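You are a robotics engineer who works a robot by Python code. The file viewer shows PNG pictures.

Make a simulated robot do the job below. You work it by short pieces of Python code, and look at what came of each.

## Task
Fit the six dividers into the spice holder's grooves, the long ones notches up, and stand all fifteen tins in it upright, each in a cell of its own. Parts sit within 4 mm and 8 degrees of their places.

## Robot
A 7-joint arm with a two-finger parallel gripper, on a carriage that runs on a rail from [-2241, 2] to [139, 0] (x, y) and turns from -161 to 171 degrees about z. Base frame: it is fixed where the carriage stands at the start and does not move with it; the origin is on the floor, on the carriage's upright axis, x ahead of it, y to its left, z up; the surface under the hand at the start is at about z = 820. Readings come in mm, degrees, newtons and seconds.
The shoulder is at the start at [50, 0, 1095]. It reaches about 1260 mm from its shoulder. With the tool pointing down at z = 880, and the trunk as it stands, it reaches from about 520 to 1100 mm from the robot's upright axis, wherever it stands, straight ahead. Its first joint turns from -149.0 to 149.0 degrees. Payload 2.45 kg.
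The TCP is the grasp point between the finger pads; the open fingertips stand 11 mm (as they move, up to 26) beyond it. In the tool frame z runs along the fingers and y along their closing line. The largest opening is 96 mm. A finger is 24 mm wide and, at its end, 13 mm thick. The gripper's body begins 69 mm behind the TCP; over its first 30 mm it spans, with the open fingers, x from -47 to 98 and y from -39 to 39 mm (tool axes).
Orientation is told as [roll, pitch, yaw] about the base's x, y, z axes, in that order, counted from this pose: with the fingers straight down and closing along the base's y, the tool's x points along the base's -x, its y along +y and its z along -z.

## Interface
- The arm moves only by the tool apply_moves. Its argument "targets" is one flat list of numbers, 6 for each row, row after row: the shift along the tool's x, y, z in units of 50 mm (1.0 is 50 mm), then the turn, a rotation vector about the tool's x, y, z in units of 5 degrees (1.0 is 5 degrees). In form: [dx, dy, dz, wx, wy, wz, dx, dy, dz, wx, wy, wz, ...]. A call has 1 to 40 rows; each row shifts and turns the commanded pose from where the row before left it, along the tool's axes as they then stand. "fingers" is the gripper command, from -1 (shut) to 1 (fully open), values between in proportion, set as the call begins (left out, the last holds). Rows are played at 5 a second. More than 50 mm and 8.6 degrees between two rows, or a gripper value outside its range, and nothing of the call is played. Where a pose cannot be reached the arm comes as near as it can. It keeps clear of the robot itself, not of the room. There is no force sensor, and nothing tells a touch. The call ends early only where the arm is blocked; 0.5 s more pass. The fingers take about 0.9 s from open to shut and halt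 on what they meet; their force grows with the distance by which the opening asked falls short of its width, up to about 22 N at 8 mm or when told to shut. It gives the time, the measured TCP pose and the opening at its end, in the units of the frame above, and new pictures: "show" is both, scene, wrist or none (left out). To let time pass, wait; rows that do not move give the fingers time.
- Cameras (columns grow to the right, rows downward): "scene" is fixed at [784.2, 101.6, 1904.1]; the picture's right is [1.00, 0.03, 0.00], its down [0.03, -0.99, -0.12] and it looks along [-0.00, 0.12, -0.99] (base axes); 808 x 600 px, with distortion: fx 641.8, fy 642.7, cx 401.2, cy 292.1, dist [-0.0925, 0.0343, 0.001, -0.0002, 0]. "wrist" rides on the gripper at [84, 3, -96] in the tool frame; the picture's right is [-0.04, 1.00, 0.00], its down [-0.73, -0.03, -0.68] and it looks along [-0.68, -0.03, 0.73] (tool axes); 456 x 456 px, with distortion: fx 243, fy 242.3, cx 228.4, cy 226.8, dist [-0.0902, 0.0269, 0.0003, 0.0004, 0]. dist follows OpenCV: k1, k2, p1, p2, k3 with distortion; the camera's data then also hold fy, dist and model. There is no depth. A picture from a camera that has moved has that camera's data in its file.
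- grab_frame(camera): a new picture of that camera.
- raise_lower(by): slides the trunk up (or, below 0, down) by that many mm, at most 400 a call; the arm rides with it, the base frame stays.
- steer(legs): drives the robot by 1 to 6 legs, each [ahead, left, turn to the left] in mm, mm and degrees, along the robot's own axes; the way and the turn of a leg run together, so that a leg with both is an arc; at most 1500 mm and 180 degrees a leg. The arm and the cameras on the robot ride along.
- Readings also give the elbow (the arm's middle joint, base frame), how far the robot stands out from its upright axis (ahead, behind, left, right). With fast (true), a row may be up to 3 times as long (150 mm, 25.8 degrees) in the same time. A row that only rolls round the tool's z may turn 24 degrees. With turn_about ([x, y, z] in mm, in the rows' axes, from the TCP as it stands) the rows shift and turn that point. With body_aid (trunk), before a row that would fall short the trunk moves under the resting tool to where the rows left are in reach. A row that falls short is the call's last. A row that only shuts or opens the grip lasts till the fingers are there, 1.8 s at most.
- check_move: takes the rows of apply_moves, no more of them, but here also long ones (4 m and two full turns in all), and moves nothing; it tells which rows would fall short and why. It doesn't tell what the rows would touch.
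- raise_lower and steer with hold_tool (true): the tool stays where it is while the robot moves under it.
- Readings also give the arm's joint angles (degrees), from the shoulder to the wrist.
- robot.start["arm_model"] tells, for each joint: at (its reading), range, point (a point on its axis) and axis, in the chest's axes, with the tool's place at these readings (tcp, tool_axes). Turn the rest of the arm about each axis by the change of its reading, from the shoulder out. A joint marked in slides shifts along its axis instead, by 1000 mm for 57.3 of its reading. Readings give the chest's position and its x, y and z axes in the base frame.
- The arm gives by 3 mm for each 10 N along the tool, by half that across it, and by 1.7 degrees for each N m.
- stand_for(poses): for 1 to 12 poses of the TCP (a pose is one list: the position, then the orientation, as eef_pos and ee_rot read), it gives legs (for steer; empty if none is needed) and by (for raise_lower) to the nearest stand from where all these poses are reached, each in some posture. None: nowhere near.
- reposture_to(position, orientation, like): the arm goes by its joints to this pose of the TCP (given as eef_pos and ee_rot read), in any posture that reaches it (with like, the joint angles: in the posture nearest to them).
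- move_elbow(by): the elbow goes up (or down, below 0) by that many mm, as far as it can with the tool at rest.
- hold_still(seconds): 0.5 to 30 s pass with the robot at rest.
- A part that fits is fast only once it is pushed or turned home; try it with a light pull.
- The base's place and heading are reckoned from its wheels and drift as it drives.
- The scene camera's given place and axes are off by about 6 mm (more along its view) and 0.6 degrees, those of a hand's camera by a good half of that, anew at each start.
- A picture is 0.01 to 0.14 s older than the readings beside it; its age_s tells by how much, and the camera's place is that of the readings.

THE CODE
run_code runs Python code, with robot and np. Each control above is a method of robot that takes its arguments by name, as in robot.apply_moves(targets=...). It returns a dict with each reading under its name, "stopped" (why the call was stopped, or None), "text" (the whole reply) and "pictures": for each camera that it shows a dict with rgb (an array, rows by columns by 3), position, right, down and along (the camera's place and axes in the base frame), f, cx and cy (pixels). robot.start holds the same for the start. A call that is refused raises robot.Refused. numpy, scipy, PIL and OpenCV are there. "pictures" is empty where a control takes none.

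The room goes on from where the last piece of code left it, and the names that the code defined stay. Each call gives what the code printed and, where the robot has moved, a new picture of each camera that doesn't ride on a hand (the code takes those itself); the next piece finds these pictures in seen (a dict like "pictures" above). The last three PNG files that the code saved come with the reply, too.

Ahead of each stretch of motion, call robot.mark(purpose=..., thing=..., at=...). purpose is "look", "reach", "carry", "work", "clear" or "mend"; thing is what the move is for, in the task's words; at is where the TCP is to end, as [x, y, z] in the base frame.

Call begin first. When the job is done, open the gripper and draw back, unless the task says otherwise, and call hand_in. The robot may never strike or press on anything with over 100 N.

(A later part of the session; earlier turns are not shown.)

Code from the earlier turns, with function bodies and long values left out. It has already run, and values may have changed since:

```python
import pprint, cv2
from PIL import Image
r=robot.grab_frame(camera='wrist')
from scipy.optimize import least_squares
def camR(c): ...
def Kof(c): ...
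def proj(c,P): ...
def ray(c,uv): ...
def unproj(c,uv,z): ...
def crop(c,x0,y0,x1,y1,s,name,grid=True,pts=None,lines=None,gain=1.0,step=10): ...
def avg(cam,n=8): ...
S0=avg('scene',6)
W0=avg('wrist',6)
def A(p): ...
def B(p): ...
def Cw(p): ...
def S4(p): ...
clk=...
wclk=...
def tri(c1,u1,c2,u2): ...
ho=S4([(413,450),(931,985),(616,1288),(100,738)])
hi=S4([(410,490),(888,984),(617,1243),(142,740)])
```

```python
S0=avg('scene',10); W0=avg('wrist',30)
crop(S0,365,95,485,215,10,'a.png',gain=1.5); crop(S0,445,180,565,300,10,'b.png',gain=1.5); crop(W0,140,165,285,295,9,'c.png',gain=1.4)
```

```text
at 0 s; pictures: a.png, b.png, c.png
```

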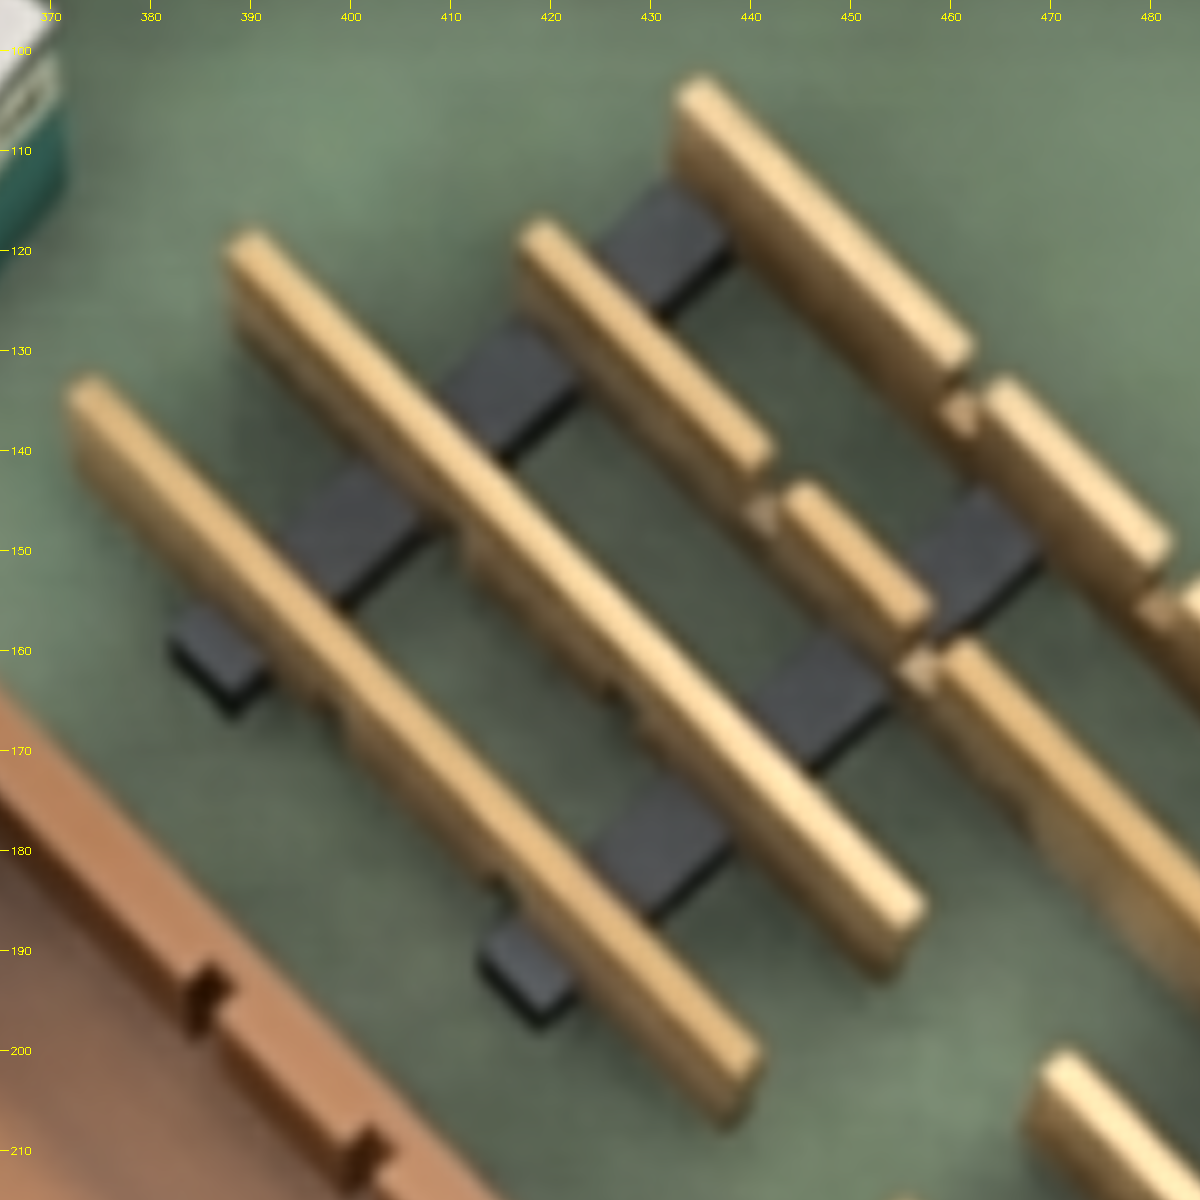

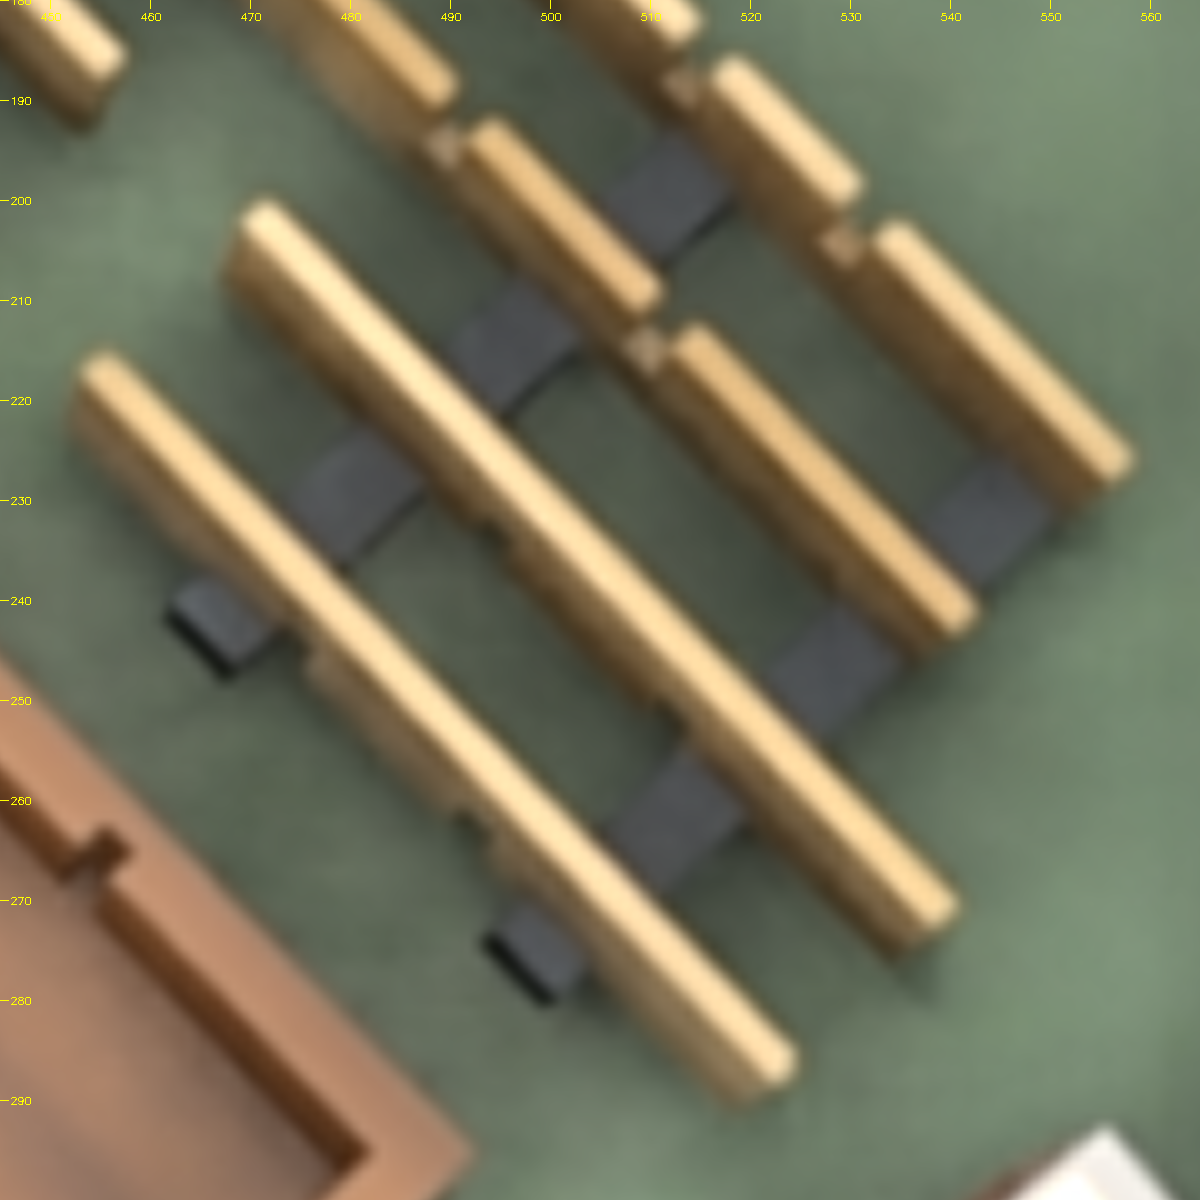

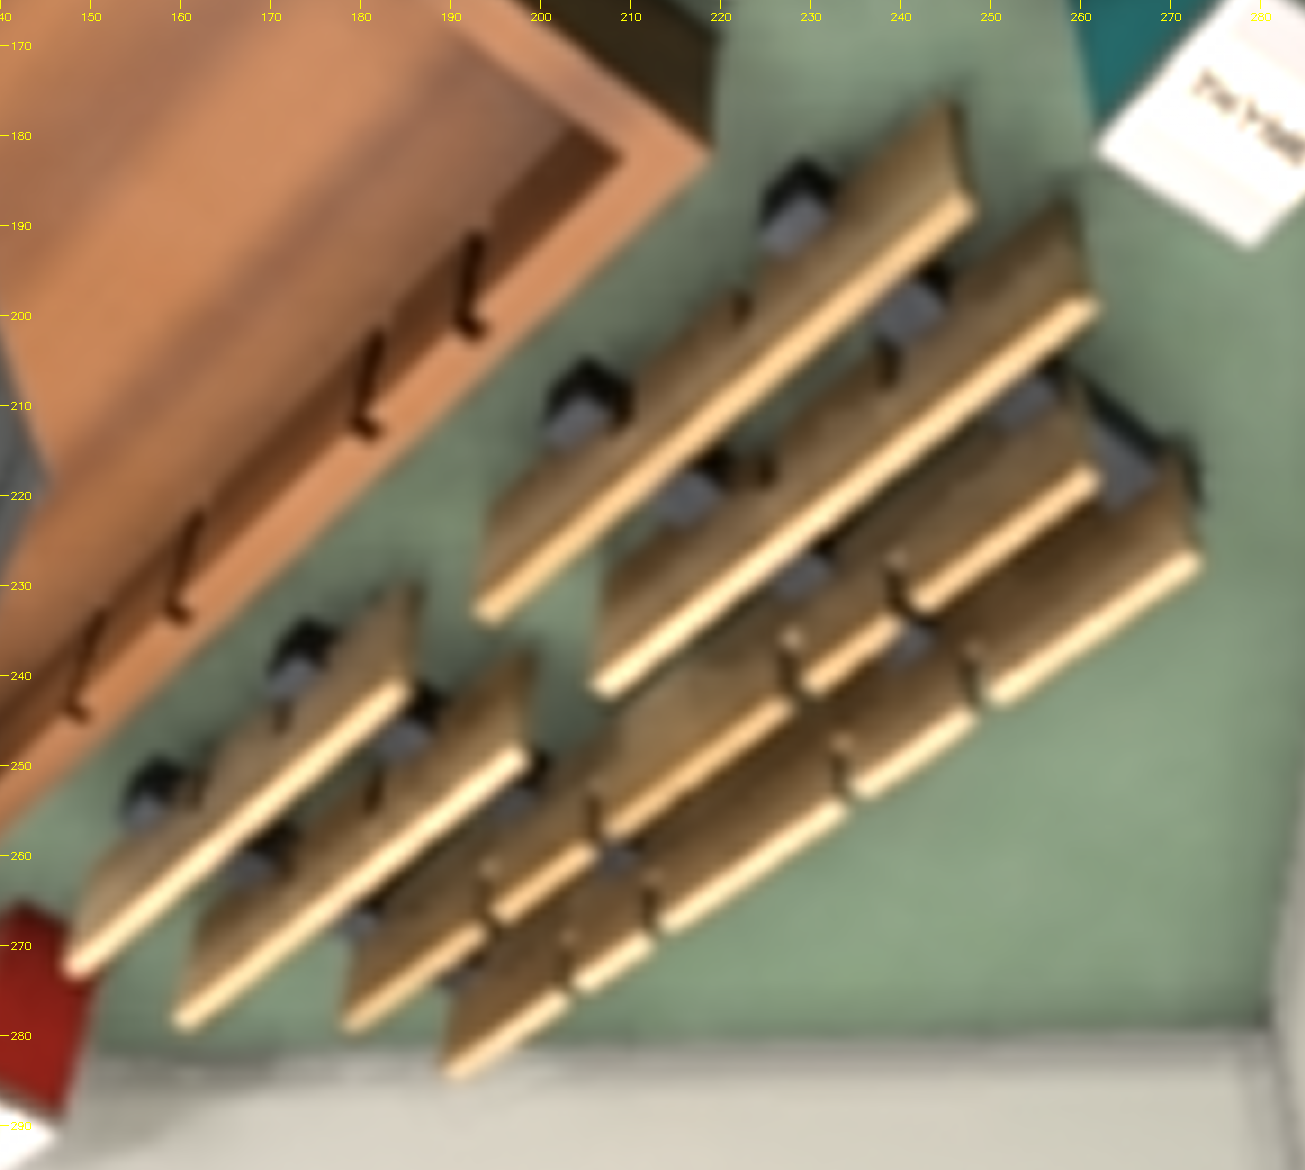

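```python
lib=r'''
import numpy as np, cv2
from scipy.spatial.transform import Rotation as Rot
from scipy.ndimage import map_coordinates, gaussian_filter1d
COLS=[50,30,70,40,60]; ROWS=[45,35,55]
def Rz(d):
    a=np.radians(d); c,s=np.cos(a),np.sin(a); return np.array([[c,-s,0],[s,c,0],[0,0,1.]])
def rv(v): return cv2.Rodrigues(np.radians(np.array(v,float)))[0]
R0=np.diag([-1.,1,-1])
def Rtool(rpy): return Rot.from_euler('xyz',rpy,degrees=True).as_matrix()@R0
def rpy_of(R): return Rot.from_matrix(R@R0.T).as_euler('xyz',degrees=True)
def layout(sz,P):
    t,c=P['t'],P['c']; L=sum(sz)+len(sz)*c+(len(sz)-1)*t; x=-L/2; cen=[]; dv=[]
    for s in sz:
        cen.append(x+(s+c)/2); x+=s+c; dv.append(x+t/2); x+=t
    return L,np.array(cen),np.array(dv[:-1])
def rect(x0,x1,y0,y1,z):
    p=[(x0,y0,z),(x1,y0,z),(x1,y1,z),(x0,y1,z)]; return [(p[i],p[(i+1)%4]) for i in range(4)]
def g_holder(P):
    L,_,du=layout(COLS,P); W,_,dv=layout(ROWS,P); w=P['wall']; H=P['Hh']; g=P['gw']/2; d=P['gd']; F=P['fl']
    a,b=L/2,W/2
    E=rect(-a-w,a+w,-b-w,b+w,H); T=['ho']*4
    E+=rect(-a-w,a+w,-b-w,b+w,0); T+=['hb']*4
    Bx=[((-a-w,-b-w,0),(a+w,b+w,F))]
    us=[-a]+[x for u in du for x in (u-g,u+g)]+[a]; vs=[-b]+[x for u in dv for x in (u-g,u+g)]+[b]
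    for s in (-1,1):
        for i in range(0,len(us),2):
            E+=[((us[i],s*b,H),(us[i+1],s*b,H)),((us[i],s*b,F),(us[i+1],s*b,F))]; T+=['hi','hf']
            Bx.append(((us[i],min(s*b,s*(b+d)),0),(us[i+1],max(s*b,s*(b+d)),H)))
        for i in range(0,len(vs),2):
            E+=[((s*a,vs[i],H),(s*a,vs[i+1],H)),((s*a,vs[i],F),(s*a,vs[i+1],F))]; T+=['hi','hf']
            Bx.append(((min(s*a,s*(a+d)),vs[i],0),(max(s*a,s*(a+d)),vs[i+1],H)))
        Bx.append(((-a-w,min(s*(b+d),s*(b+w)),0),(a+w,max(s*(b+d),s*(b+w)),H)))
        Bx.append(((min(s*(a+d),s*(a+w)),-b-w,0),(max(s*(a+d),s*(a+w)),b+w,H)))
        for u in du:
            E+=[((u-g,s*b,H),(u-g,s*(b+d),H)),((u+g,s*b,H),(u+g,s*(b+d),H)),((u-g,s*(b+d),H),(u+g,s*(b+d),H)),((u-g,s*b,F),(u-g,s*b,H)),((u+g,s*b,F),(u+g,s*b,H))]; T+=['hg']*3+['hv']*2
        for v in dv:
            E+=[((s*a,v-g,H),(s*(a+d),v-g,H)),((s*a,v+g,H),(s*(a+d),v+g,H)),((s*(a+d),v-g,H),(s*(a+d),v+g,H)),((s*a,v-g,F),(s*a,v-g,H)),((s*a,v+g,F),(s*a,v+g,H))]; T+=['hg']*3+['hv']*2
        for s2 in (-1,1):
            E+=[((s*(a+w),s2*(b+w),0),(s*(a+w),s2*(b+w),H))]; T+=['hc']
    return np.array(E,float),T,np.array(Bx,float)
def g_div(P,long):
    L,_,du=layout(COLS if long else ROWS,P); a=L/2+P['ext']; h=P['t']/2+P['tb']; H=P['Hd']; g=P['nw']/2
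    us=[-a]+[x for u in du for x in (u-g,u+g)]+[a]; E=[];T=[]
    zn,zo=(H,0) if long else (0,H)
    Bx=[((-a,-h,0 if long else H/2),(a,h,H/2 if long else H))]
    E+=rect(-a,a,-h,h,zo); T+=['db' if long else 'dt']*4
    for i in range(0,len(us),2):
        E+=rect(us[i],us[i+1],-h,h,zn); T+=['dt' if long else 'db']*4
        Bx.append(((us[i],-h,0),(us[i+1],h,H)))
    for s in (-1,1):
        for s2 in (-1,1): E+=[((s2*a,s*h,0),(s2*a,s*h,H))]; T+=['dv']
        for u in us[1:-1]: E+=[((u,s*h,H/2),(u,s*h,zn))]; T+=['dn']
    return np.array(E,float),T,np.array(Bx,float)
TIN={'GINGER':(50,45),'DILL':(50,35),'OREGANO':(50,55),'SAFFRON':(30,45),'CLOVES':(30,35),'BAY':(30,55),'SALT':(70,45),'SAGE':(70,35),'COCOA':(70,55),
'THYME':(40,45),'MACE':(40,35),'PEPPER':(40,55),'CHILI':(60,45),'PAPRIKA':(60,35),'MUSTARD':(60,55)}
def g_tin(P,n):
    a,b=TIN[n]; a=(a+P['td'])/2; b=(b+P['td'])/2; H=P['Ht']+P.get('dh.'+n,0)
    E=rect(-a,a,-b,b,H)+rect(-a,a,-b,b,0)+[((s*a,s2*b,0),(s*a,s2*b,H)) for s in (-1,1) for s2 in (-1,1)]
    return np.array(E,float),['tt']*4+['tb']*4+['tv']*4,np.array([((-a,-b,0),(a,b,H))],float)
GP={'H':['t','c','wall','Hh','gw','gd','fl'],'D':['t','c','ext','tb','Hd','nw'],'T':['td','Ht']}
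def kind(n): return 'H' if n=='H' else ('T' if n in TIN else 'D')
def geom(P,n):
    k=kind(n)
    return g_holder(P) if k=='H' else (g_tin(P,n) if k=='T' else g_div(P,n[0]=='L'))
PS=['x','y','z','rx','ry','yaw']
def opose(P,key,im=None):
    v=[P[key+'.'+s] for s in PS]; R=Rz(v[5])@rv([v[3],v[4],0]); t=np.array(v[:3])
    if '@hand' in key:   # in the upright hand frame (tool frame turned by R0)
        Rt,pt=tpose(P,im); Rh=Rt@R0; return Rh@R,pt+Rh@t
    return R,t+[0,0,P['z0']]
def six(P,k): return np.array([P[k+'.%d'%i] for i in range(6)])
def tpose(P,im):
    d=six(P,im['id']); return rv(d[3:])@im['Rt'],im['pt']+d[:3]
def cpose(P,im):
    if im['cam']=='scene':
        d=six(P,'sc'); return im['Rc']@rv(d[3:]),im['pc']+im['Rc']@d[:3]
    Rt,pt=tpose(P,im); d=six(P,'wc')
    return Rt@MOUNT[0]@rv(d[3:]),pt+Rt@(MOUNT[1]+d[:3])
def projP(P,im,X):
    Rc,pc=cpose(P,im); X=(X-pc)@Rc; c=im['c']
    z=np.maximum(X[:,2],1e-3); x=X[:,0]/z; y=X[:,1]/z; k1,k2,p1,p2,k3=c['dist']; r2=x*x+y*y; f=1+k1*r2+k2*r2*r2
    fs=1+P['f.'+im['cam']]
    return np.c_[fs*c['f']*(x*f+2*p1*x*y+p2*(r2+2*x*x))+c['cx'],fs*c['fy']*(y*f+p1*(r2+2*y*y)+2*p2*x*y)+c['cy']]
def camof(P,im):
    Rc,pc=cpose(P,im); c=dict(im['c']); c.update(position=pc,right=Rc[:,0],down=Rc[:,1],along=Rc[:,2]); fs=1+P['f.'+im['cam']]; c['f']*=fs; c['fy']*=fs; return c
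def visible(P,im,X,eps=0.25):
    Rc,pc=cpose(P,im); vis=((X-pc)@Rc)[:,2]>20
    for key in im['objs']:
        n=key.split('@')[0]; R,t=opose(P,key,im); Bx=geom(P,n)[2]
        o=(pc-t)@R; d=(X-t)@R-o; d[np.abs(d)<1e-9]=1e-9
        for lo,hi in Bx:
            t0=(lo+eps-o)/d; t1=(hi-eps-o)/d; tn=np.minimum(t0,t1).max(1); tf=np.maximum(t0,t1).min(1)
            vis&=~((tn<tf)&(tn<1)&(tf>0))
    return vis
def samples(P,im,key,step=3.0,endm=1.5):
    n=key.split('@')[0]; E,T,_=geom(P,n); R,t=opose(P,key,im); Ew=E@R.T+t
    Rc,pc=cpose(P,im); ei=[];ss=[]
    for i,e in enumerate(Ew):
        Z=((e-pc)@Rc)[:,2]
        if Z.max()<20: continue
        l=np.linalg.norm(e[1]-e[0]); dist=max(np.linalg.norm(e.mean(0)-pc),60)
        if Z.min()>40:
            q=projP(P,im,e); lp=min(np.linalg.norm(q[1]-q[0]),l*im['c']['f']/dist*3)
        else: lp=l*im['c']['f']/dist
        if lp<2*endm+1: continue
        k=max(1,int((lp-2*endm)/step)); s=(endm+(np.arange(k)+.5)/k*(lp-2*endm))/lp
        ei+=[i]*k; ss+=list(s)
    if not ei: return None
    ei=np.array(ei); ss=np.array(ss); X=Ew[ei,0]+(Ew[ei,1]-Ew[ei,0])*ss[:,None]
    D=Ew[ei,1]-Ew[ei,0]; D/=np.linalg.norm(D,axis=1)[:,None]
    uv=projP(P,im,X); tg=projP(P,im,X+D*0.2)-uv; tg/=np.linalg.norm(tg,axis=1)[:,None]+1e-12
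    h,w=im['rgb'].shape[:2]; Xc=(X-pc)@Rc
    ok=(uv[:,0]>4)&(uv[:,0]<w-5)&(uv[:,1]>4)&(uv[:,1]<h-5)&(np.hypot(Xc[:,0],Xc[:,1])<1.6*Xc[:,2])
    if not ok.any(): return None
    ok[ok]=visible(P,im,X[ok])
    if im.get('mask') is not None:
        ii=np.where(ok)[0]; ok[ii]=im['mask'][np.round(uv[ii,1]).astype(int),np.round(uv[ii,0]).astype(int)]==0
    if not ok.any(): return None
    return dict(key=key,ei=ei[ok],s=ss[ok],uv=uv[ok],tg=tg[ok],T=np.array(T)[ei[ok]])
WT={'ho':1,'hi':1,'hb':.4,'hf':.4,'hg':.5,'hv':.3,'hc':.5,'dt':1,'db':.4,'dv':.6,'dn':.3,'tt':1,'tb':.4,'tv':.7}
def measure(P,im,r=3.0,keys=None,gmin=4.0):
    S=[samples(P,im,k) for k in im['objs']]; S=[s for s in S if s is not None]
    out=[]; img=im['rgb']
    if not S: im['meas']=[]; return
    from scipy.spatial import cKDTree
    UV=np.vstack([s['uv'] for s in S]); TG=np.vstack([s['tg'] for s in S]); tree=cKDTree(UV)
    for s in S:
        if keys is not None and s['key'] not in keys: continue
        if s['key'] in im.get('skip',()): continue
        uv,tg=s['uv'],s['tg']; nm=np.c_[-tg[:,1],tg[:,0]]
        # distance to the nearest other predicted edge along the normal, both sides
        lim=np.full((len(uv),2),99.)
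        for i,nb in enumerate(tree.query_ball_point(uv,2*r+4)):
            d=UV[nb]-uv[i]; a=d@nm[i]; b=d@tg[i]; m=(np.abs(b)<2.0)&(np.abs(a)>0.35)
            a=a[m]
            if (a<0).any(): lim[i,0]=-a[a<0].max()
            if (a>0).any(): lim[i,1]=a[a>0].min()
        o=np.arange(-r-2,r+2.01,0.25); pr=0
        for k in (-1,0,1):
            pts=uv[:,None,:]+o[None,:,None]*nm[:,None,:]+k*tg[:,None,:]
            pr=pr+np.stack([map_coordinates(im['spl'][ch],[pts[...,1],pts[...,0]],order=3,prefilter=False,mode='nearest') for ch in range(3)],-1)/3
        g=gaussian_filter1d(pr,2.0,axis=1,order=1,mode='nearest')*4; G=np.sqrt((g**2).mean(-1))
        pk=np.zeros_like(G,bool); pk[:,1:-1]=(G[:,1:-1]>G[:,:-2])&(G[:,1:-1]>=G[:,2:])
        pk&=(np.abs(o)<=r)[None]&(o[None]>-lim[:,:1]*.55)&(o[None]<lim[:,1:]*.55)
        sc=np.where(pk,np.sqrt(G)*np.exp(-0.5*(o/(r*.7))**2)[None],0); j=sc.argmax(1); I=np.arange(len(j))
        ok=(sc[I,j]>0)&(G[I,j]>gmin)&(lim.min(1)>2.2); j=np.clip(j,1,len(o)-2)
        a,b,c=G[I,j-1],G[I,j],G[I,j+1]; off=o[j]+0.25*np.clip(0.5*(a-c)/(a-2*b+c-1e-9),-1,1)
        w=np.array([WT[t] for t in s['T']])*np.clip(b/12,0.3,1)*np.clip(lim.min(1)/5,0.4,1)
        if ok.sum()>2: out.append(dict(key=s['key'],ei=s['ei'][ok],s=s['s'][ok],q=(uv+nm*off[:,None])[ok],n=nm[ok],w=w[ok],T=s['T'][ok]))
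    im['meas']=out
def resid(P,im,m,E=None):
    if E is None: E=geom(P,m['key'].split('@')[0])[0]
    R,t=opose(P,m['key'],im); X=(E[m['ei'],0]+(E[m['ei'],1]-E[m['ei'],0])*m['s'][:,None])@R.T+t
    return ((projP(P,im,X)-m['q'])*m['n']).sum(1)
def deps(P,im,m):
    n=m['key'].split('@')[0]; g=list(GP[kind(n)])+(['dh.'+n] if n in TIN else [])
    d=[m['key']+'.'+s for s in PS]+['z0','f.'+im['cam']]
    d+=['sc.%d'%i for i in range(6)] if im['cam']=='scene' else ['wc.%d'%i for i in range(6)]
    if 'Rt' in im: d+=[im['id']+'.%d'%i for i in range(6)]
    return g,d
def solve(P,PR,ims,free=None,it=4,sig=0.45,cs=0.6):
    names=set()
    for im in ims:
        for m in im['meas']:
            g,d=deps(P,im,m); names|=set(g+d)
    names=sorted(n for n in names if n in PR and PR[n][1]>0 and (free is None or free(n))); ix={n:i for i,n in enumerate(names)}
    for _ in range(it):
        Hs=np.zeros((len(names),)*2); b=np.zeros(len(names))
        for n in names: w=1/PR[n][1]**2; Hs[ix[n],ix[n]]+=w; b[ix[n]]+=w*(P[n]-PR[n][0])
        for im in ims:
            for m in im['meas']:
                g,d=deps(P,im,m); E=geom(P,m['key'].split('@')[0])[0]; r=resid(P,im,m,E); ds=[n for n in g+d if n in ix]
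                if not ds: continue
                J=np.zeros((len(r),len(ds)))
                for k,n in enumerate(ds):
                    h=1e-5 if n.startswith('f.') else 1e-3; v=P[n]; P[n]=v+h; J[:,k]=(resid(P,im,m,None if n in g else E)-r)/h; P[n]=v
                cnt=np.bincount(m['ei'])[m['ei']]
                w=m['w']**2/sig**2/(1+(r/cs)**2)/(1+cnt/12.)*im.get('wt',1); ii=[ix[n] for n in ds]
                Hs[np.ix_(ii,ii)]+=J.T@(J*w[:,None]); b[ii]+=J.T@(w*r)
        dx=-np.linalg.solve(Hs,b)
        for n in names: P[n]+=dx[ix[n]]
    C=np.linalg.inv(Hs); return {n:np.sqrt(C[ix[n],ix[n]]) for n in names}
'''
open('lib.py','w').write(lib); exec(lib)
from scipy.ndimage import spline_filter
P={};PR={}
def par(n,v,s): P[n]=float(v); PR[n]=(float(v),s)
for n,v,s in [('t',6,.5),('c',2.3,1),('wall',12,2),('Hh',40,8),('gw',7,1),('gd',6,1),('fl',8,5),('ext',5,2),('tb',0,.3),('Hd',32,6),('nw',7,1),('td',0,.4),('Ht',66,6),('z0',820,8),('f.scene',0,0.0005),('f.wrist',0,0.0005)]: par(n,v,s)
for i in range(6): par('sc.%d'%i,0,[6,6,10,.6,.6,.6][i]); par('wc.%d'%i,0,[3.5,3.5,3.5,.4,.4,.4][i])
def addobj(key,x,y,yaw,z=0,sz=0,sr=0,sxy=30,sy=10):
    for s,v,sg in zip(PS,[x,y,z,0,0,yaw],[sxy,sxy,sz,sr,sr,sy]): par(key+'.'+s,v,sg)
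# nominal mount from the start's data
Rt0=Rtool([0,0,0]); MOUNT=(Rt0.T@camR(W0).T, np.array([84,3,-96.]))
print(MOUNT, Rt0.T@(W0['position']-robot.start['eef_pos']))
f=robot.grab_frame(camera='wrist'); print(f.keys()); print(f['text'])
print(repr(W0['position']),W0['right'].tolist())
```

```text
(array([[-0.04, -0.73, -0.68],
       [ 1.  , -0.03, -0.03],
       [ 0.  , -0.68,  0.73]]), array([ 84.,   3., -96.])) [ 82.3   3.5 -95.3]
dict_keys(['stopped', 'text', 'taken', 'pictures'])
taken
array([ 481.2,  459.7, 1237.7]) [0.0396, 0.9992, -0.0009]
at 0 s; pictures: none, as the robot has not moved
```

```python
IMS=[]
def mkim(c,cam,objs,mask=None,rd=None,sp=.7,sr=.12):
    im=dict(cam=cam,c={k:v for k,v in c.items() if k!='rgb'},rgb=c['rgb'].astype(np.float32),objs=list(objs),mask=mask,id='im%d'%len(IMS),meas=[],rd=rd)
    im['spl']=[spline_filter(im['rgb'][...,k].astype(float),3) for k in range(3)]
    im['Rc']=camR(c).T; im['pc']=np.array(c['position'],float)
    if cam=='wrist':
        im['Rt']=im['Rc']@MOUNT[0].T; im['pt']=im['pc']-im['Rt']@MOUNT[1]
    elif rd is not None:
        im['Rt']=Rtool(rd['ee_rot']); im['pt']=np.array(rd['eef_pos'],float)
    if 'Rt' in im:
        for i in range(6): par(im['id']+'.%d'%i,0,sp if i<3 else sr)
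    IMS.append(im); return im
def overlay(im,box,s,name,gain=1.3,meas=True,step=10):
    x0,y0,x1,y1=box; o=crop(im['rgb'],x0,y0,x1,y1,s,None,gain=gain,step=step)
    for key in im['objs']:
        sm=samples(P,im,key,step=1.0,endm=0)
        if sm is None: continue
        for p in sm['uv']: cv2.circle(o,(int(round((p[0]-x0)*s*16)),int(round((p[1]-y0)*s*16))),12,(0,255,255),-1,cv2.LINE_AA,4)
    if meas:
        for m in im['meas']:
            for p in m['q']: cv2.circle(o,(int(round((p[0]-x0)*s*16)),int(round((p[1]-y0)*s*16))),20,(255,0,0),-1,cv2.LINE_AA,4)
    if name: Image.fromarray(o).save(name)
    return o
# first a point bundle
for n,(top,bot) in clk.items():
    Q=unproj(S0,top,886); a,b=TIN[n]; e=Q[1]-Q[0]+Q[2]-Q[3]; e2=Q[2]-Q[1]+Q[3]-Q[0]
    if (np.linalg.norm(e)>np.linalg.norm(e2))!=(a>b): e=e2
    addobj(n+'@0',*Q.mean(0)[:2],(np.degrees(np.arctan2(e[1],e[0]))+90)%180-90)
addobj('H@0',757,275,-45)
def A2(p): return np.array(p,float)/10+[365,95]
def B2(p): return np.array(p,float)/10+[445,180]
def C2(p): return np.array(p,float)/9+[140,165]
dv={'SA':(A2((80,386)),A2((752,1063)),C2((965,205)),C2((483,615))),'SB':(A2((240,240)),A2((915,916)),C2((1090,302)),C2((603,690))),
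'SC':(B2((92,362)),B2((786,1072)),C2((402,686)),C2((72,970))),'SD':(B2((254,211)),B2((948,916)),C2((520,755)),C2((180,1024))),
'L1':(A2((532,229)),B2((967,622)),C2((1090,476)),C2((349,1025))),'L2':(A2((689,86)),B2((1123,470)),C2((1192,560)),C2((451,1074)))}
flip={'SA':0,'SB':180,'SC':180,'SD':0,'L1':0,'L2':180}
for n,(a,b,_,_) in dv.items():
    Q=unproj(S0,[a,b],853); e=Q[1]-Q[0]; yaw=np.degrees(np.arctan2(e[1],e[0]))
    # short: local +x runs 45,35,55
    yaw+= flip[n] if n[0]=='L' else 180-flip[n]
    addobj(n+'@0',*Q.mean(0)[:2],yaw); print(n,Q.mean(0),yaw,np.linalg.norm(e))
STATE={n:n+'@0' for n in ['H']+list(dv)+list(clk)}
def gmask_open():
    m=np.zeros((456,456),np.uint8)
    for poly in ([(215,365),(275,362),(300,435),(245,555),(290,625),(315,635),(320,620),(565,620),(580,630),(620,620),(655,545),(610,430),(630,350),(690,355),(745,450),(810,480),(790,560),(700,660),(740,690),(840,912),(40,912),(145,690),(205,655),(98,530),(110,480),(165,460)],):
        cv2.fillPoly(m,[(np.array(poly)/2).astype(np.int32)],1)
    return cv2.dilate(m,np.ones((5,5),np.uint8))
ms=np.zeros((600,808),np.uint8); ms[:135,:239]=1
iS0=mkim(S0,'scene',STATE.values(),ms); iW0=mkim(W0,'wrist',STATE.values(),gmask_open())
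def ptsfit():
    names=[n for n in PR if PR[n][1]>0]
    obs=[]
    for n,(top,bot) in clk.items():
        E=geom(P,n)[0]; R,t=opose(P,n+'@0'); 
        for im,pts,off in [(iS0,top,0),(iS0,list(bot.values()),4)]+([(iW0,wclk[n],0)] if n in wclk else []):
            uv=projP(P,im,E[off:off+4,0]@R.T+t)
            sh=(np.mean(pts,0)-uv.mean(0)) if len(pts)==4 else 0
            for p in pts: obs.append((im,n,('E',off+np.linalg.norm(uv+sh-p,axis=1).argmin()),p))
    for n,(a,b,c,d) in dv.items():
        s=1 if abs(P[n+'@0.yaw']+45)<90 else -1
        obs+=[(iS0,n,('D',-s),a),(iS0,n,('D',s),b),(iW0,n,('D',-s),c),(iW0,n,('D',s),d)]
    for p,j in zip(ho,[3,2,1,0]): obs.append((iS0,'H',('E',j),p))
    obs.append((iW0,'H',('E',3),C2((712,155)))); obs.append((iW0,'H',('E',7),C2((717,50))))
    def f(x):
        for n,v in zip(names,x): P[n]=v
        G={}; r=[]
        for im,n,(k,j),p in obs:
            if n not in G: G[n]=(geom(P,n)[0],)+opose(P,n+'@0')
            E,R,t=G[n]
            X=E[j,0] if k=='E' else np.array([j*abs(E[0,0,0]),0,P['Hd']])
            r+=list((projP(P,im,(R@X+t)[None])[0]-p)/0.5)
        return np.r_[r,[(P[n]-PR[n][0])/PR[n][1] for n in names]]
    s=least_squares(f,[P[n] for n in names],loss='soft_l1',f_scale=2,x_scale=[PR[n][1] for n in names],max_nfev=12); r=f(s.x); print(np.std(r[:2*len(obs)])*.5)
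ptsfit()
def rep(sd=None):
    print({n:(round(P[n],2),round(sd.get(n,0),2)) if sd else round(P[n],2) for n in ['t','c','wall','Hh','gw','gd','fl','ext','tb','Hd','nw','td','Ht','z0']})
    print('sc',six(P,'sc'),'wc',six(P,'wc'),P['f.scene'],P['f.wrist'])
rep()
```

```text
SA [783.24 444.68 853.  ] 135.28356710424262 165.03530908167176
SB [810.06 471.42 853.  ] -44.767616161962664 165.89724687619625
SC [924.5  303.27 853.  ] -44.864709111690196 165.44162312536358
SD [951.48 330.19 853.  ] 135.17894670761046 165.50880113967
L1 [907.38 427.5  853.  ] -44.92060818371367 299.5627814781845
L2 [933.9  454.41 853.  ] 135.07977729214898 299.6258592183597
0.23800531551224263
{'t': np.float64(6.01), 'c': np.float64(2.27), 'wall': np.float64(11.71), 'Hh': np.float64(41.95), 'gw': np.float64(7.0), 'gd': np.float64(6.0), 'fl': np.float64(8.0), 'ext': np.float64(4.64), 'tb': np.float64(-0.0), 'Hd': np.float64(39.64), 'nw': np.float64(7.0), 'td': np.float64(-0.11), 'Ht': np.float64(65.37), 'z0': np.float64(819.42)}
sc [ 5.46  3.79  7.53 -0.24 -0.11  0.12] wc [ 2.92  4.29 -1.13  0.05  0.14 -0.1 ] 1.4969227461456341e-05 -3.681881984095207e-05
at 0 s; pictures: none, as the robot has not moved
```

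```python
import time
t0=time.time()
for r in (2.5,2,1.5):
    for im in IMS: measure(P,im,r)
    sd=solve(P,PR,IMS,it=3)
print(time.time()-t0)
def rep(sd=None):
    print(' '.join('%s=%.2f(%.2f)'%(n,P[n],(sd or {}).get(n,0)) for n in ['t','c','wall','Hh','gw','gd','fl','ext','tb','Hd','nw','td','Ht','z0']))
    print('sc',six(P,'sc'),'wc',six(P,'wc'),'f %.4f %.4f'%(P['f.scene'],P['f.wrist']))
    if sd: print('wc sd',np.array([sd.get('wc.%d'%i,0) for i in range(6)]))
def pv(key): return np.array([P[key+'.'+s] for s in PS])
rep(sd)
for k in STATE.values(): print(k,pv(k),'%.2f %.2f'%(sd.get(k+'.x',0),sd.get(k+'.y',0)))
overlay(iS0,(275,95,565,375),4.5,'a.png'); overlay(iW0,(55,20,335,300),4.5,'b.png');
```

```text
4.484771013259888
t=6.27(0.32) c=1.87(0.30) wall=12.09(0.13) Hh=45.61(0.93) gw=7.02(0.99) gd=5.91(0.51) fl=7.12(1.50) ext=4.85(0.66) tb=0.06(0.17) Hd=41.44(1.07) nw=6.97(0.95) td=-0.57(0.21) Ht=68.24(0.90) z0=818.94(3.64)
sc [ 3.06  5.23 11.3  -0.08  0.02  0.09] wc [ 1.92  3.91 -1.79  0.06  0.24 -0.09] f 0.0000 0.0000
wc sd [2.89 2.9  3.07 0.15 0.23 0.24]
H@0 [760.8  267.59   0.     0.     0.   -44.96] 3.03 3.01
SA@0 [787.42 432.88   0.     0.     0.   135.01] 3.16 3.13
SB@0 [813.97 458.95   0.     0.     0.   -45.01] 3.29 3.27
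SC@0 [925.86 294.53   0.     0.     0.   -44.98] 3.61 3.65
SD@0 [952.26 320.44   0.     0.     0.   135.02] 3.58 3.65
L1@0 [909.22 416.08   0.     0.     0.   -45.02] 3.47 3.52
L2@0 [935.16 442.5    0.     0.     0.   135.02] 3.45 3.52
SAFFRON@0 [518.73 568.44   0.     0.     0.   -81.27] 3.11 3.05
PEPPER@0 [608.25 562.32   0.     0.     0.    86.06] 3.08 3.01
THYME@0 [695.17 541.2    0.     0.     0.    53.96] 3.09 3.03
SAGE@0 [532.19 489.68   0.     0.     0.    89.76] 2.97 2.95
OREGANO@0 [629.86 440.84   0.     0.     0.   -39.92] 2.92 2.89
MUSTARD@0 [559.14 391.67   0.     0.     0.   -50.76] 2.89 2.88
PAPRIKA@0 [1035.41  192.45    0.      0.      0.    -49.08] 3.66 3.74
SALT@0 [934.15 136.64   0.     0.     0.   -44.63] 3.49 3.50
GINGER@0 [1004.08  102.22    0.      0.      0.     24.74] 3.70 3.74
COCOA@0 [870.5   73.07   0.     0.     0.   -47.99] 3.50 3.45
CHILI@0 [930.58   5.87   0.     0.     0.   -40.89] 3.75 3.70
MACE@0 [1036.39   19.27    0.      0.      0.     41.16] 3.96 3.97
DILL@0 [987.2  -50.5    0.     0.     0.    44.77] 4.03 3.98
CLOVES@0 [1051.23  -50.38    0.      0.      0.    -85.32] 4.18 4.16
at 0 s; pictures: a.png, b.png
```

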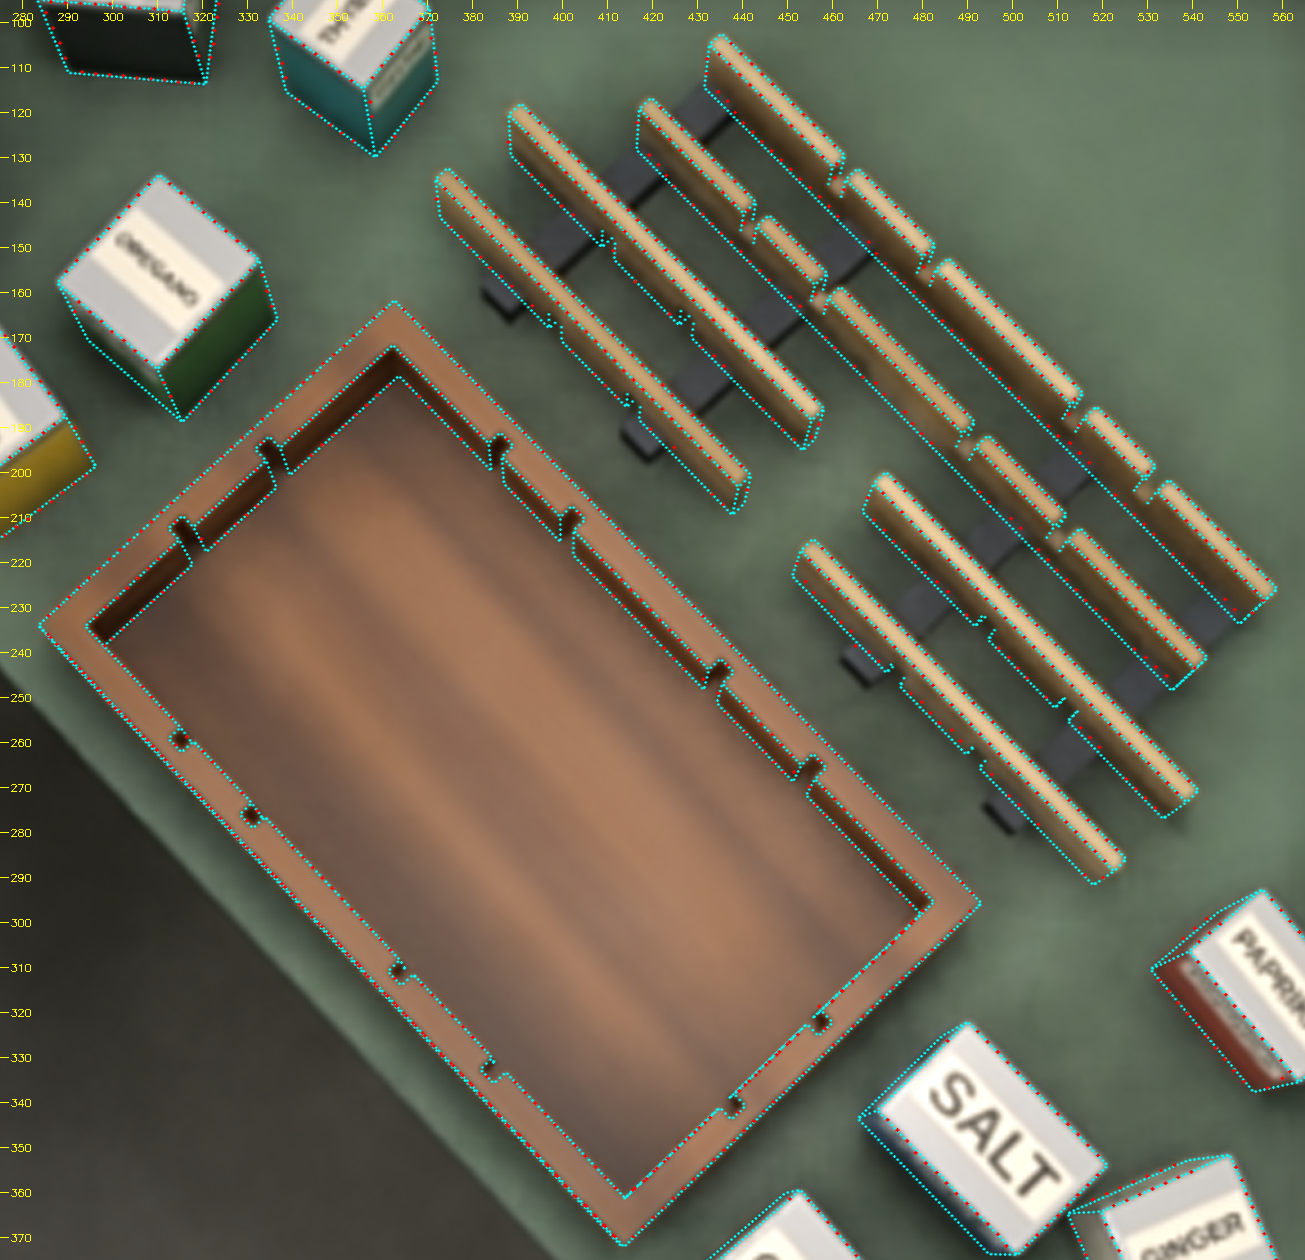

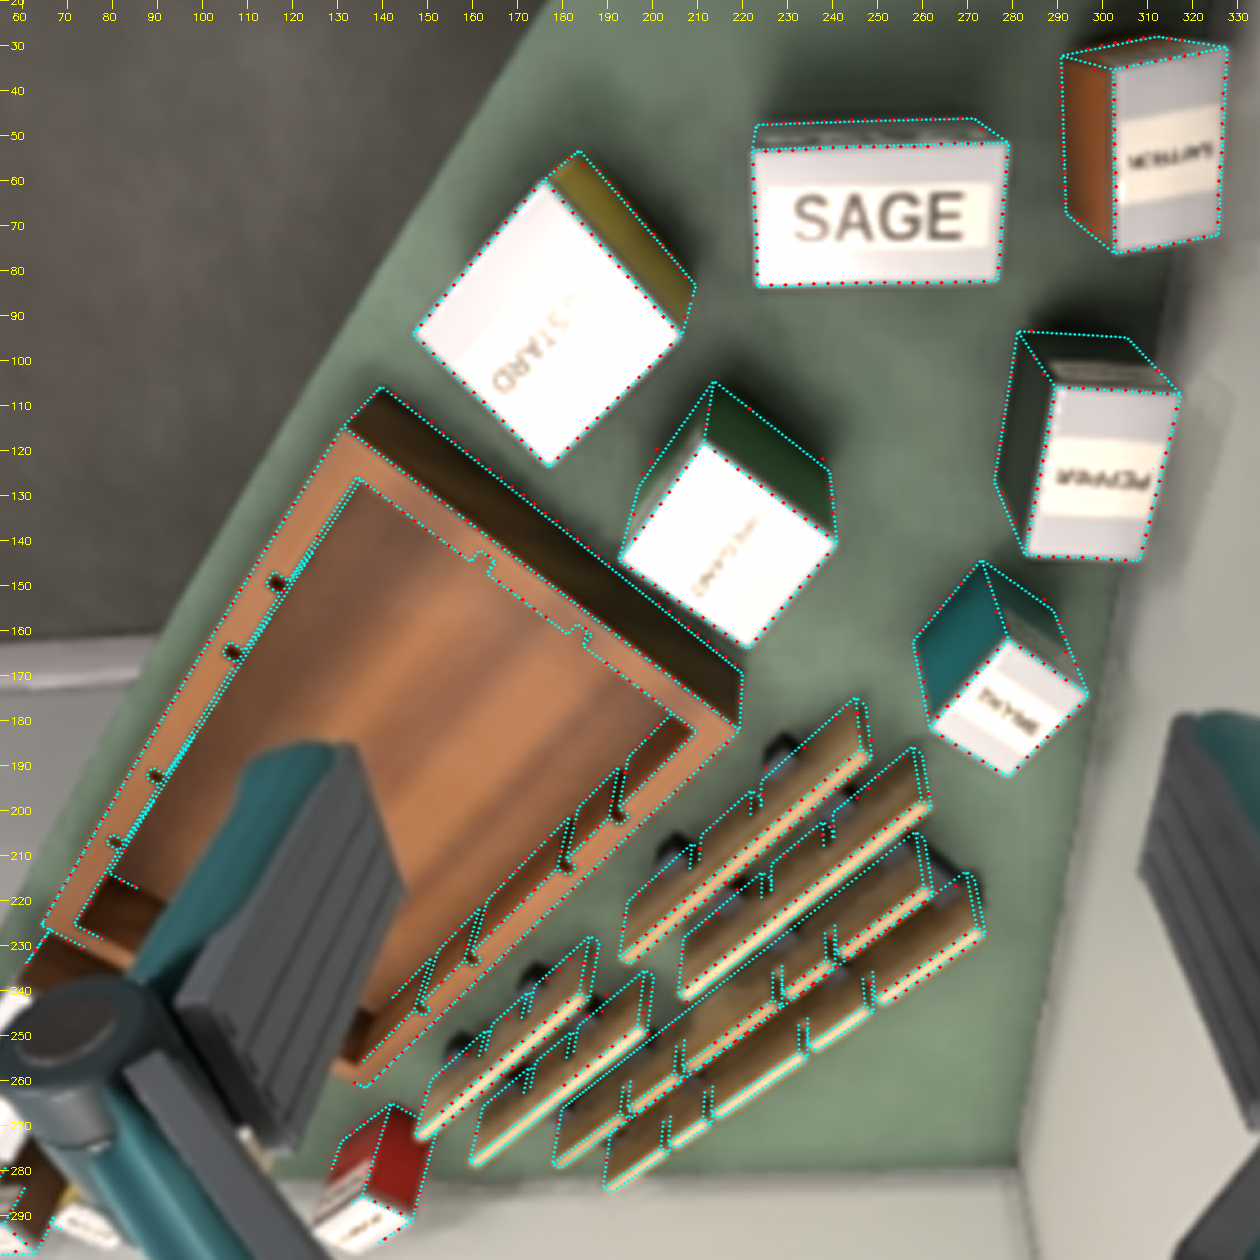

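```python
crop(W0,45,170,165,340,7,'a.png',gain=2.2); crop(W0,295,165,415,335,7,'b.png',gain=2.2)
CMD=[np.array([564.3,456.4,1142.2]),Rtool([0,0,0])]
def rows_between(poses,start=None):
    p,R=start or CMD; rows=[]
    for q,Q in poses:
        rows.append(np.r_[R.T@(q-p)/50,Rot.from_matrix(R.T@Q).as_rotvec(degrees=True)/5]); p,R=q,Q
    return np.array(rows)
def chk(wps):
    rows=rows_between([(np.array(w[:3],float),Rtool([0,0,w[3]])) for w in wps]); return robot.check_move(targets=rows.ravel().tolist())
print(chk([(909,416,930,-45),(909,416,860,-45),(909,416,930,-45),(760,267,930,-45)])['text'])
print(chk([(935,442,930,-45),(935,442,860,-45),(1051,-50,930,0),(1051,-50,880,0),(480,520,880,0)])['text'])
```

```text
every row is in reach
every row is in reach
at 0 s; pictures: scene, a.png, b.png
```

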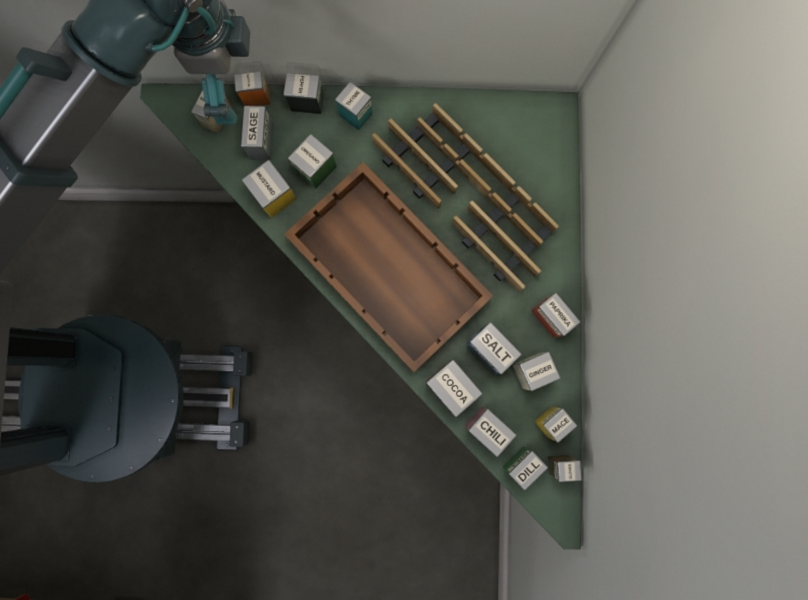

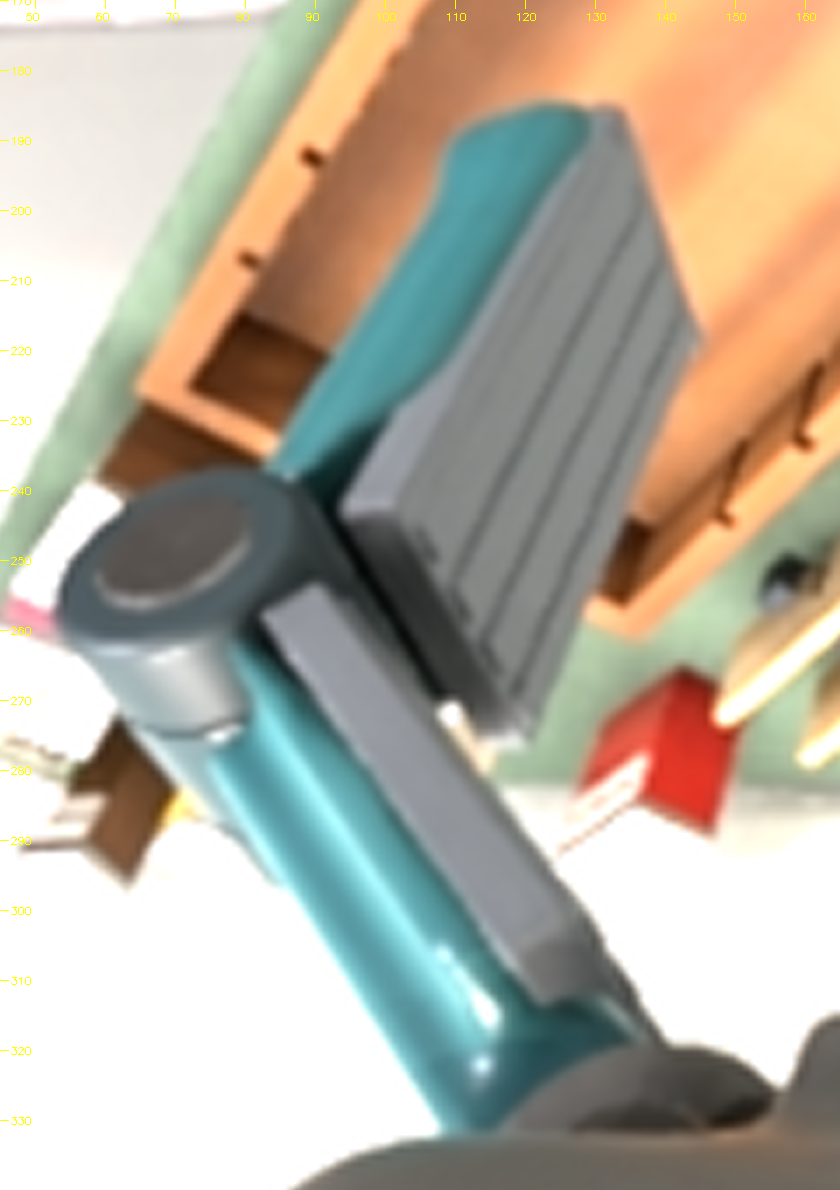

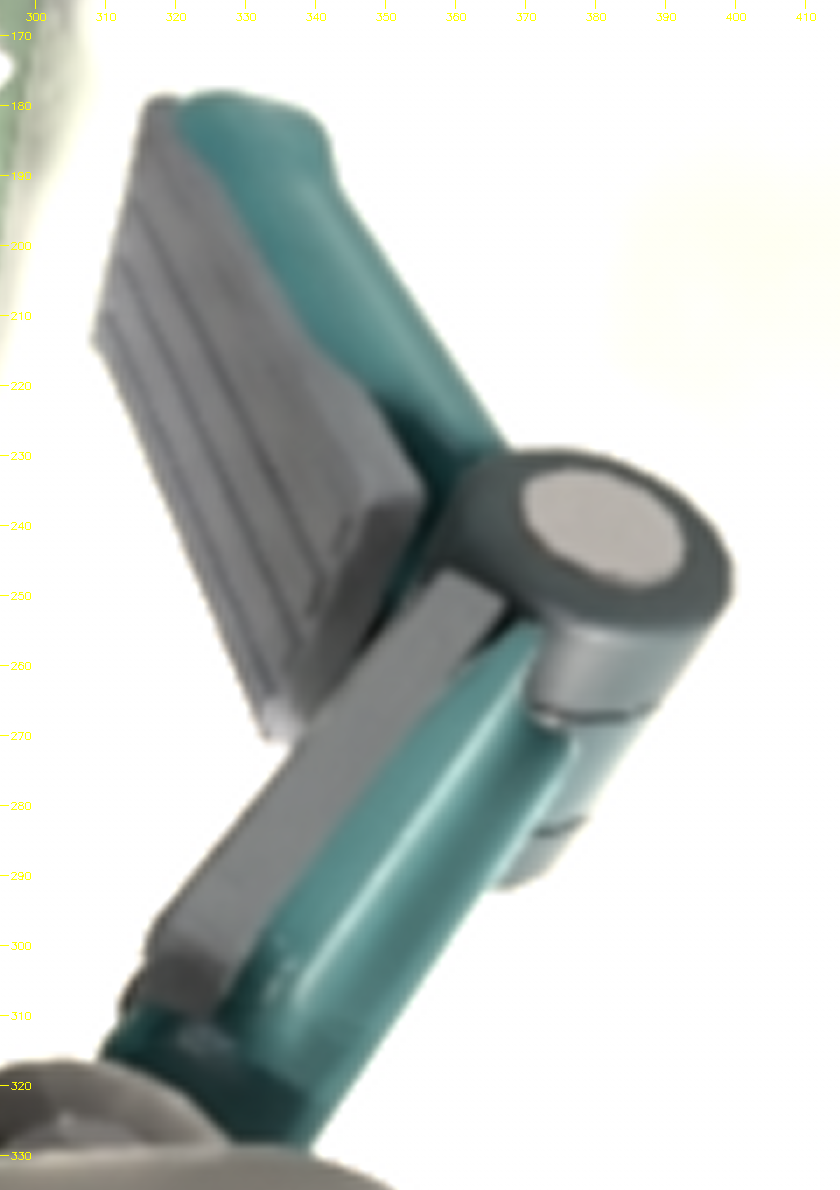

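```python
Lp=np.array([(624,106),(703,337),(392,513),(528,742)])/7+[45,170]; Rp=np.array([(146,101),(92,342),(362,505),(266,740)])/7+[295,165]
def toolcam(d):
    c=dict(iW0['c']); Rc=MOUNT[0]@rv(d[3:]); c.update(position=MOUNT[1]+d[:3],right=Rc[:,0],down=Rc[:,1],along=Rc[:,2]); return c
def onplane(c,uv,ax,v):
    d=ray(c,uv); return c['position']+d*((v-c['position'][ax])/d[:,ax])[:,None]
for d in (np.zeros(6),six(P,'wc')):
    c=toolcam(d); print(onplane(c,Lp,1,-48.1),onplane(c,Rp,1,48.1))
def f(x):
    c=toolcam(x[:6]); w,zb=x[6:8]
    X=lambda s:np.array([(w,s*48.1,11),(-w,s*48.1,11),(w,s*48.1,zb),(-w,s*48.1,zb)])
    return np.r_[(proj(c,X(-1))-Lp).ravel()/.5,(proj(c,X(1))-Rp).ravel()/.5,x[:3]/3.5,(x[3:6]-six(P,'wc')[3:])/.25]
s=least_squares(f,[0]*6+[11,-26]); print(s.x,s.fun)
c=toolcam(s.x[:6])
# knuckle outline
print(onplane(c,np.array([(604,525),(735,575)])/7+[295,165],0,14), onplane(c,np.array([(325,125),(340,185),(510,448)])/7+[295,165],0,8))
```

```text
[[ 18.57 -48.1    8.64]
 [ -3.67 -48.1    8.43]
 [ 20.22 -48.1  -34.03]
 [ -1.17 -48.1  -33.69]] [[ 12.17  48.1   18.39]
 [-12.26  48.1   18.13]
 [ 13.69  48.1  -27.93]
 [ -8.4   48.1  -28.11]]
[[ 14.73 -48.1   16.08]
 [ -9.6  -48.1   16.08]
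 [ 16.6  -48.1  -30.41]
 [ -6.75 -48.1  -29.9 ]] [[ 21.33  48.1    5.48]
 [ -0.55  48.1    5.05]
 [ 22.52  48.1  -36.21]
 [  2.68  48.1  -36.47]]
[ -6.47   1.76  -1.62   0.64   0.15  -0.08  11.1  -31.63] [-1.97  0.34 -2.66 -1.45  2.67 -0.3   0.86  1.25  1.69 -0.12  1.84 -2.33 -0.79 -0.6  -2.04  2.58 -1.85  0.5  -0.46  2.32 -0.34  0.04]
[[ 14.    58.68 -36.7 ]
 [ 14.    63.88 -40.54]] [[  8.    62.4   12.08]
 [  8.    60.63   3.99]
 [  8.    61.03 -24.27]]
at 0 s; pictures: none, as the robot has not moved
```

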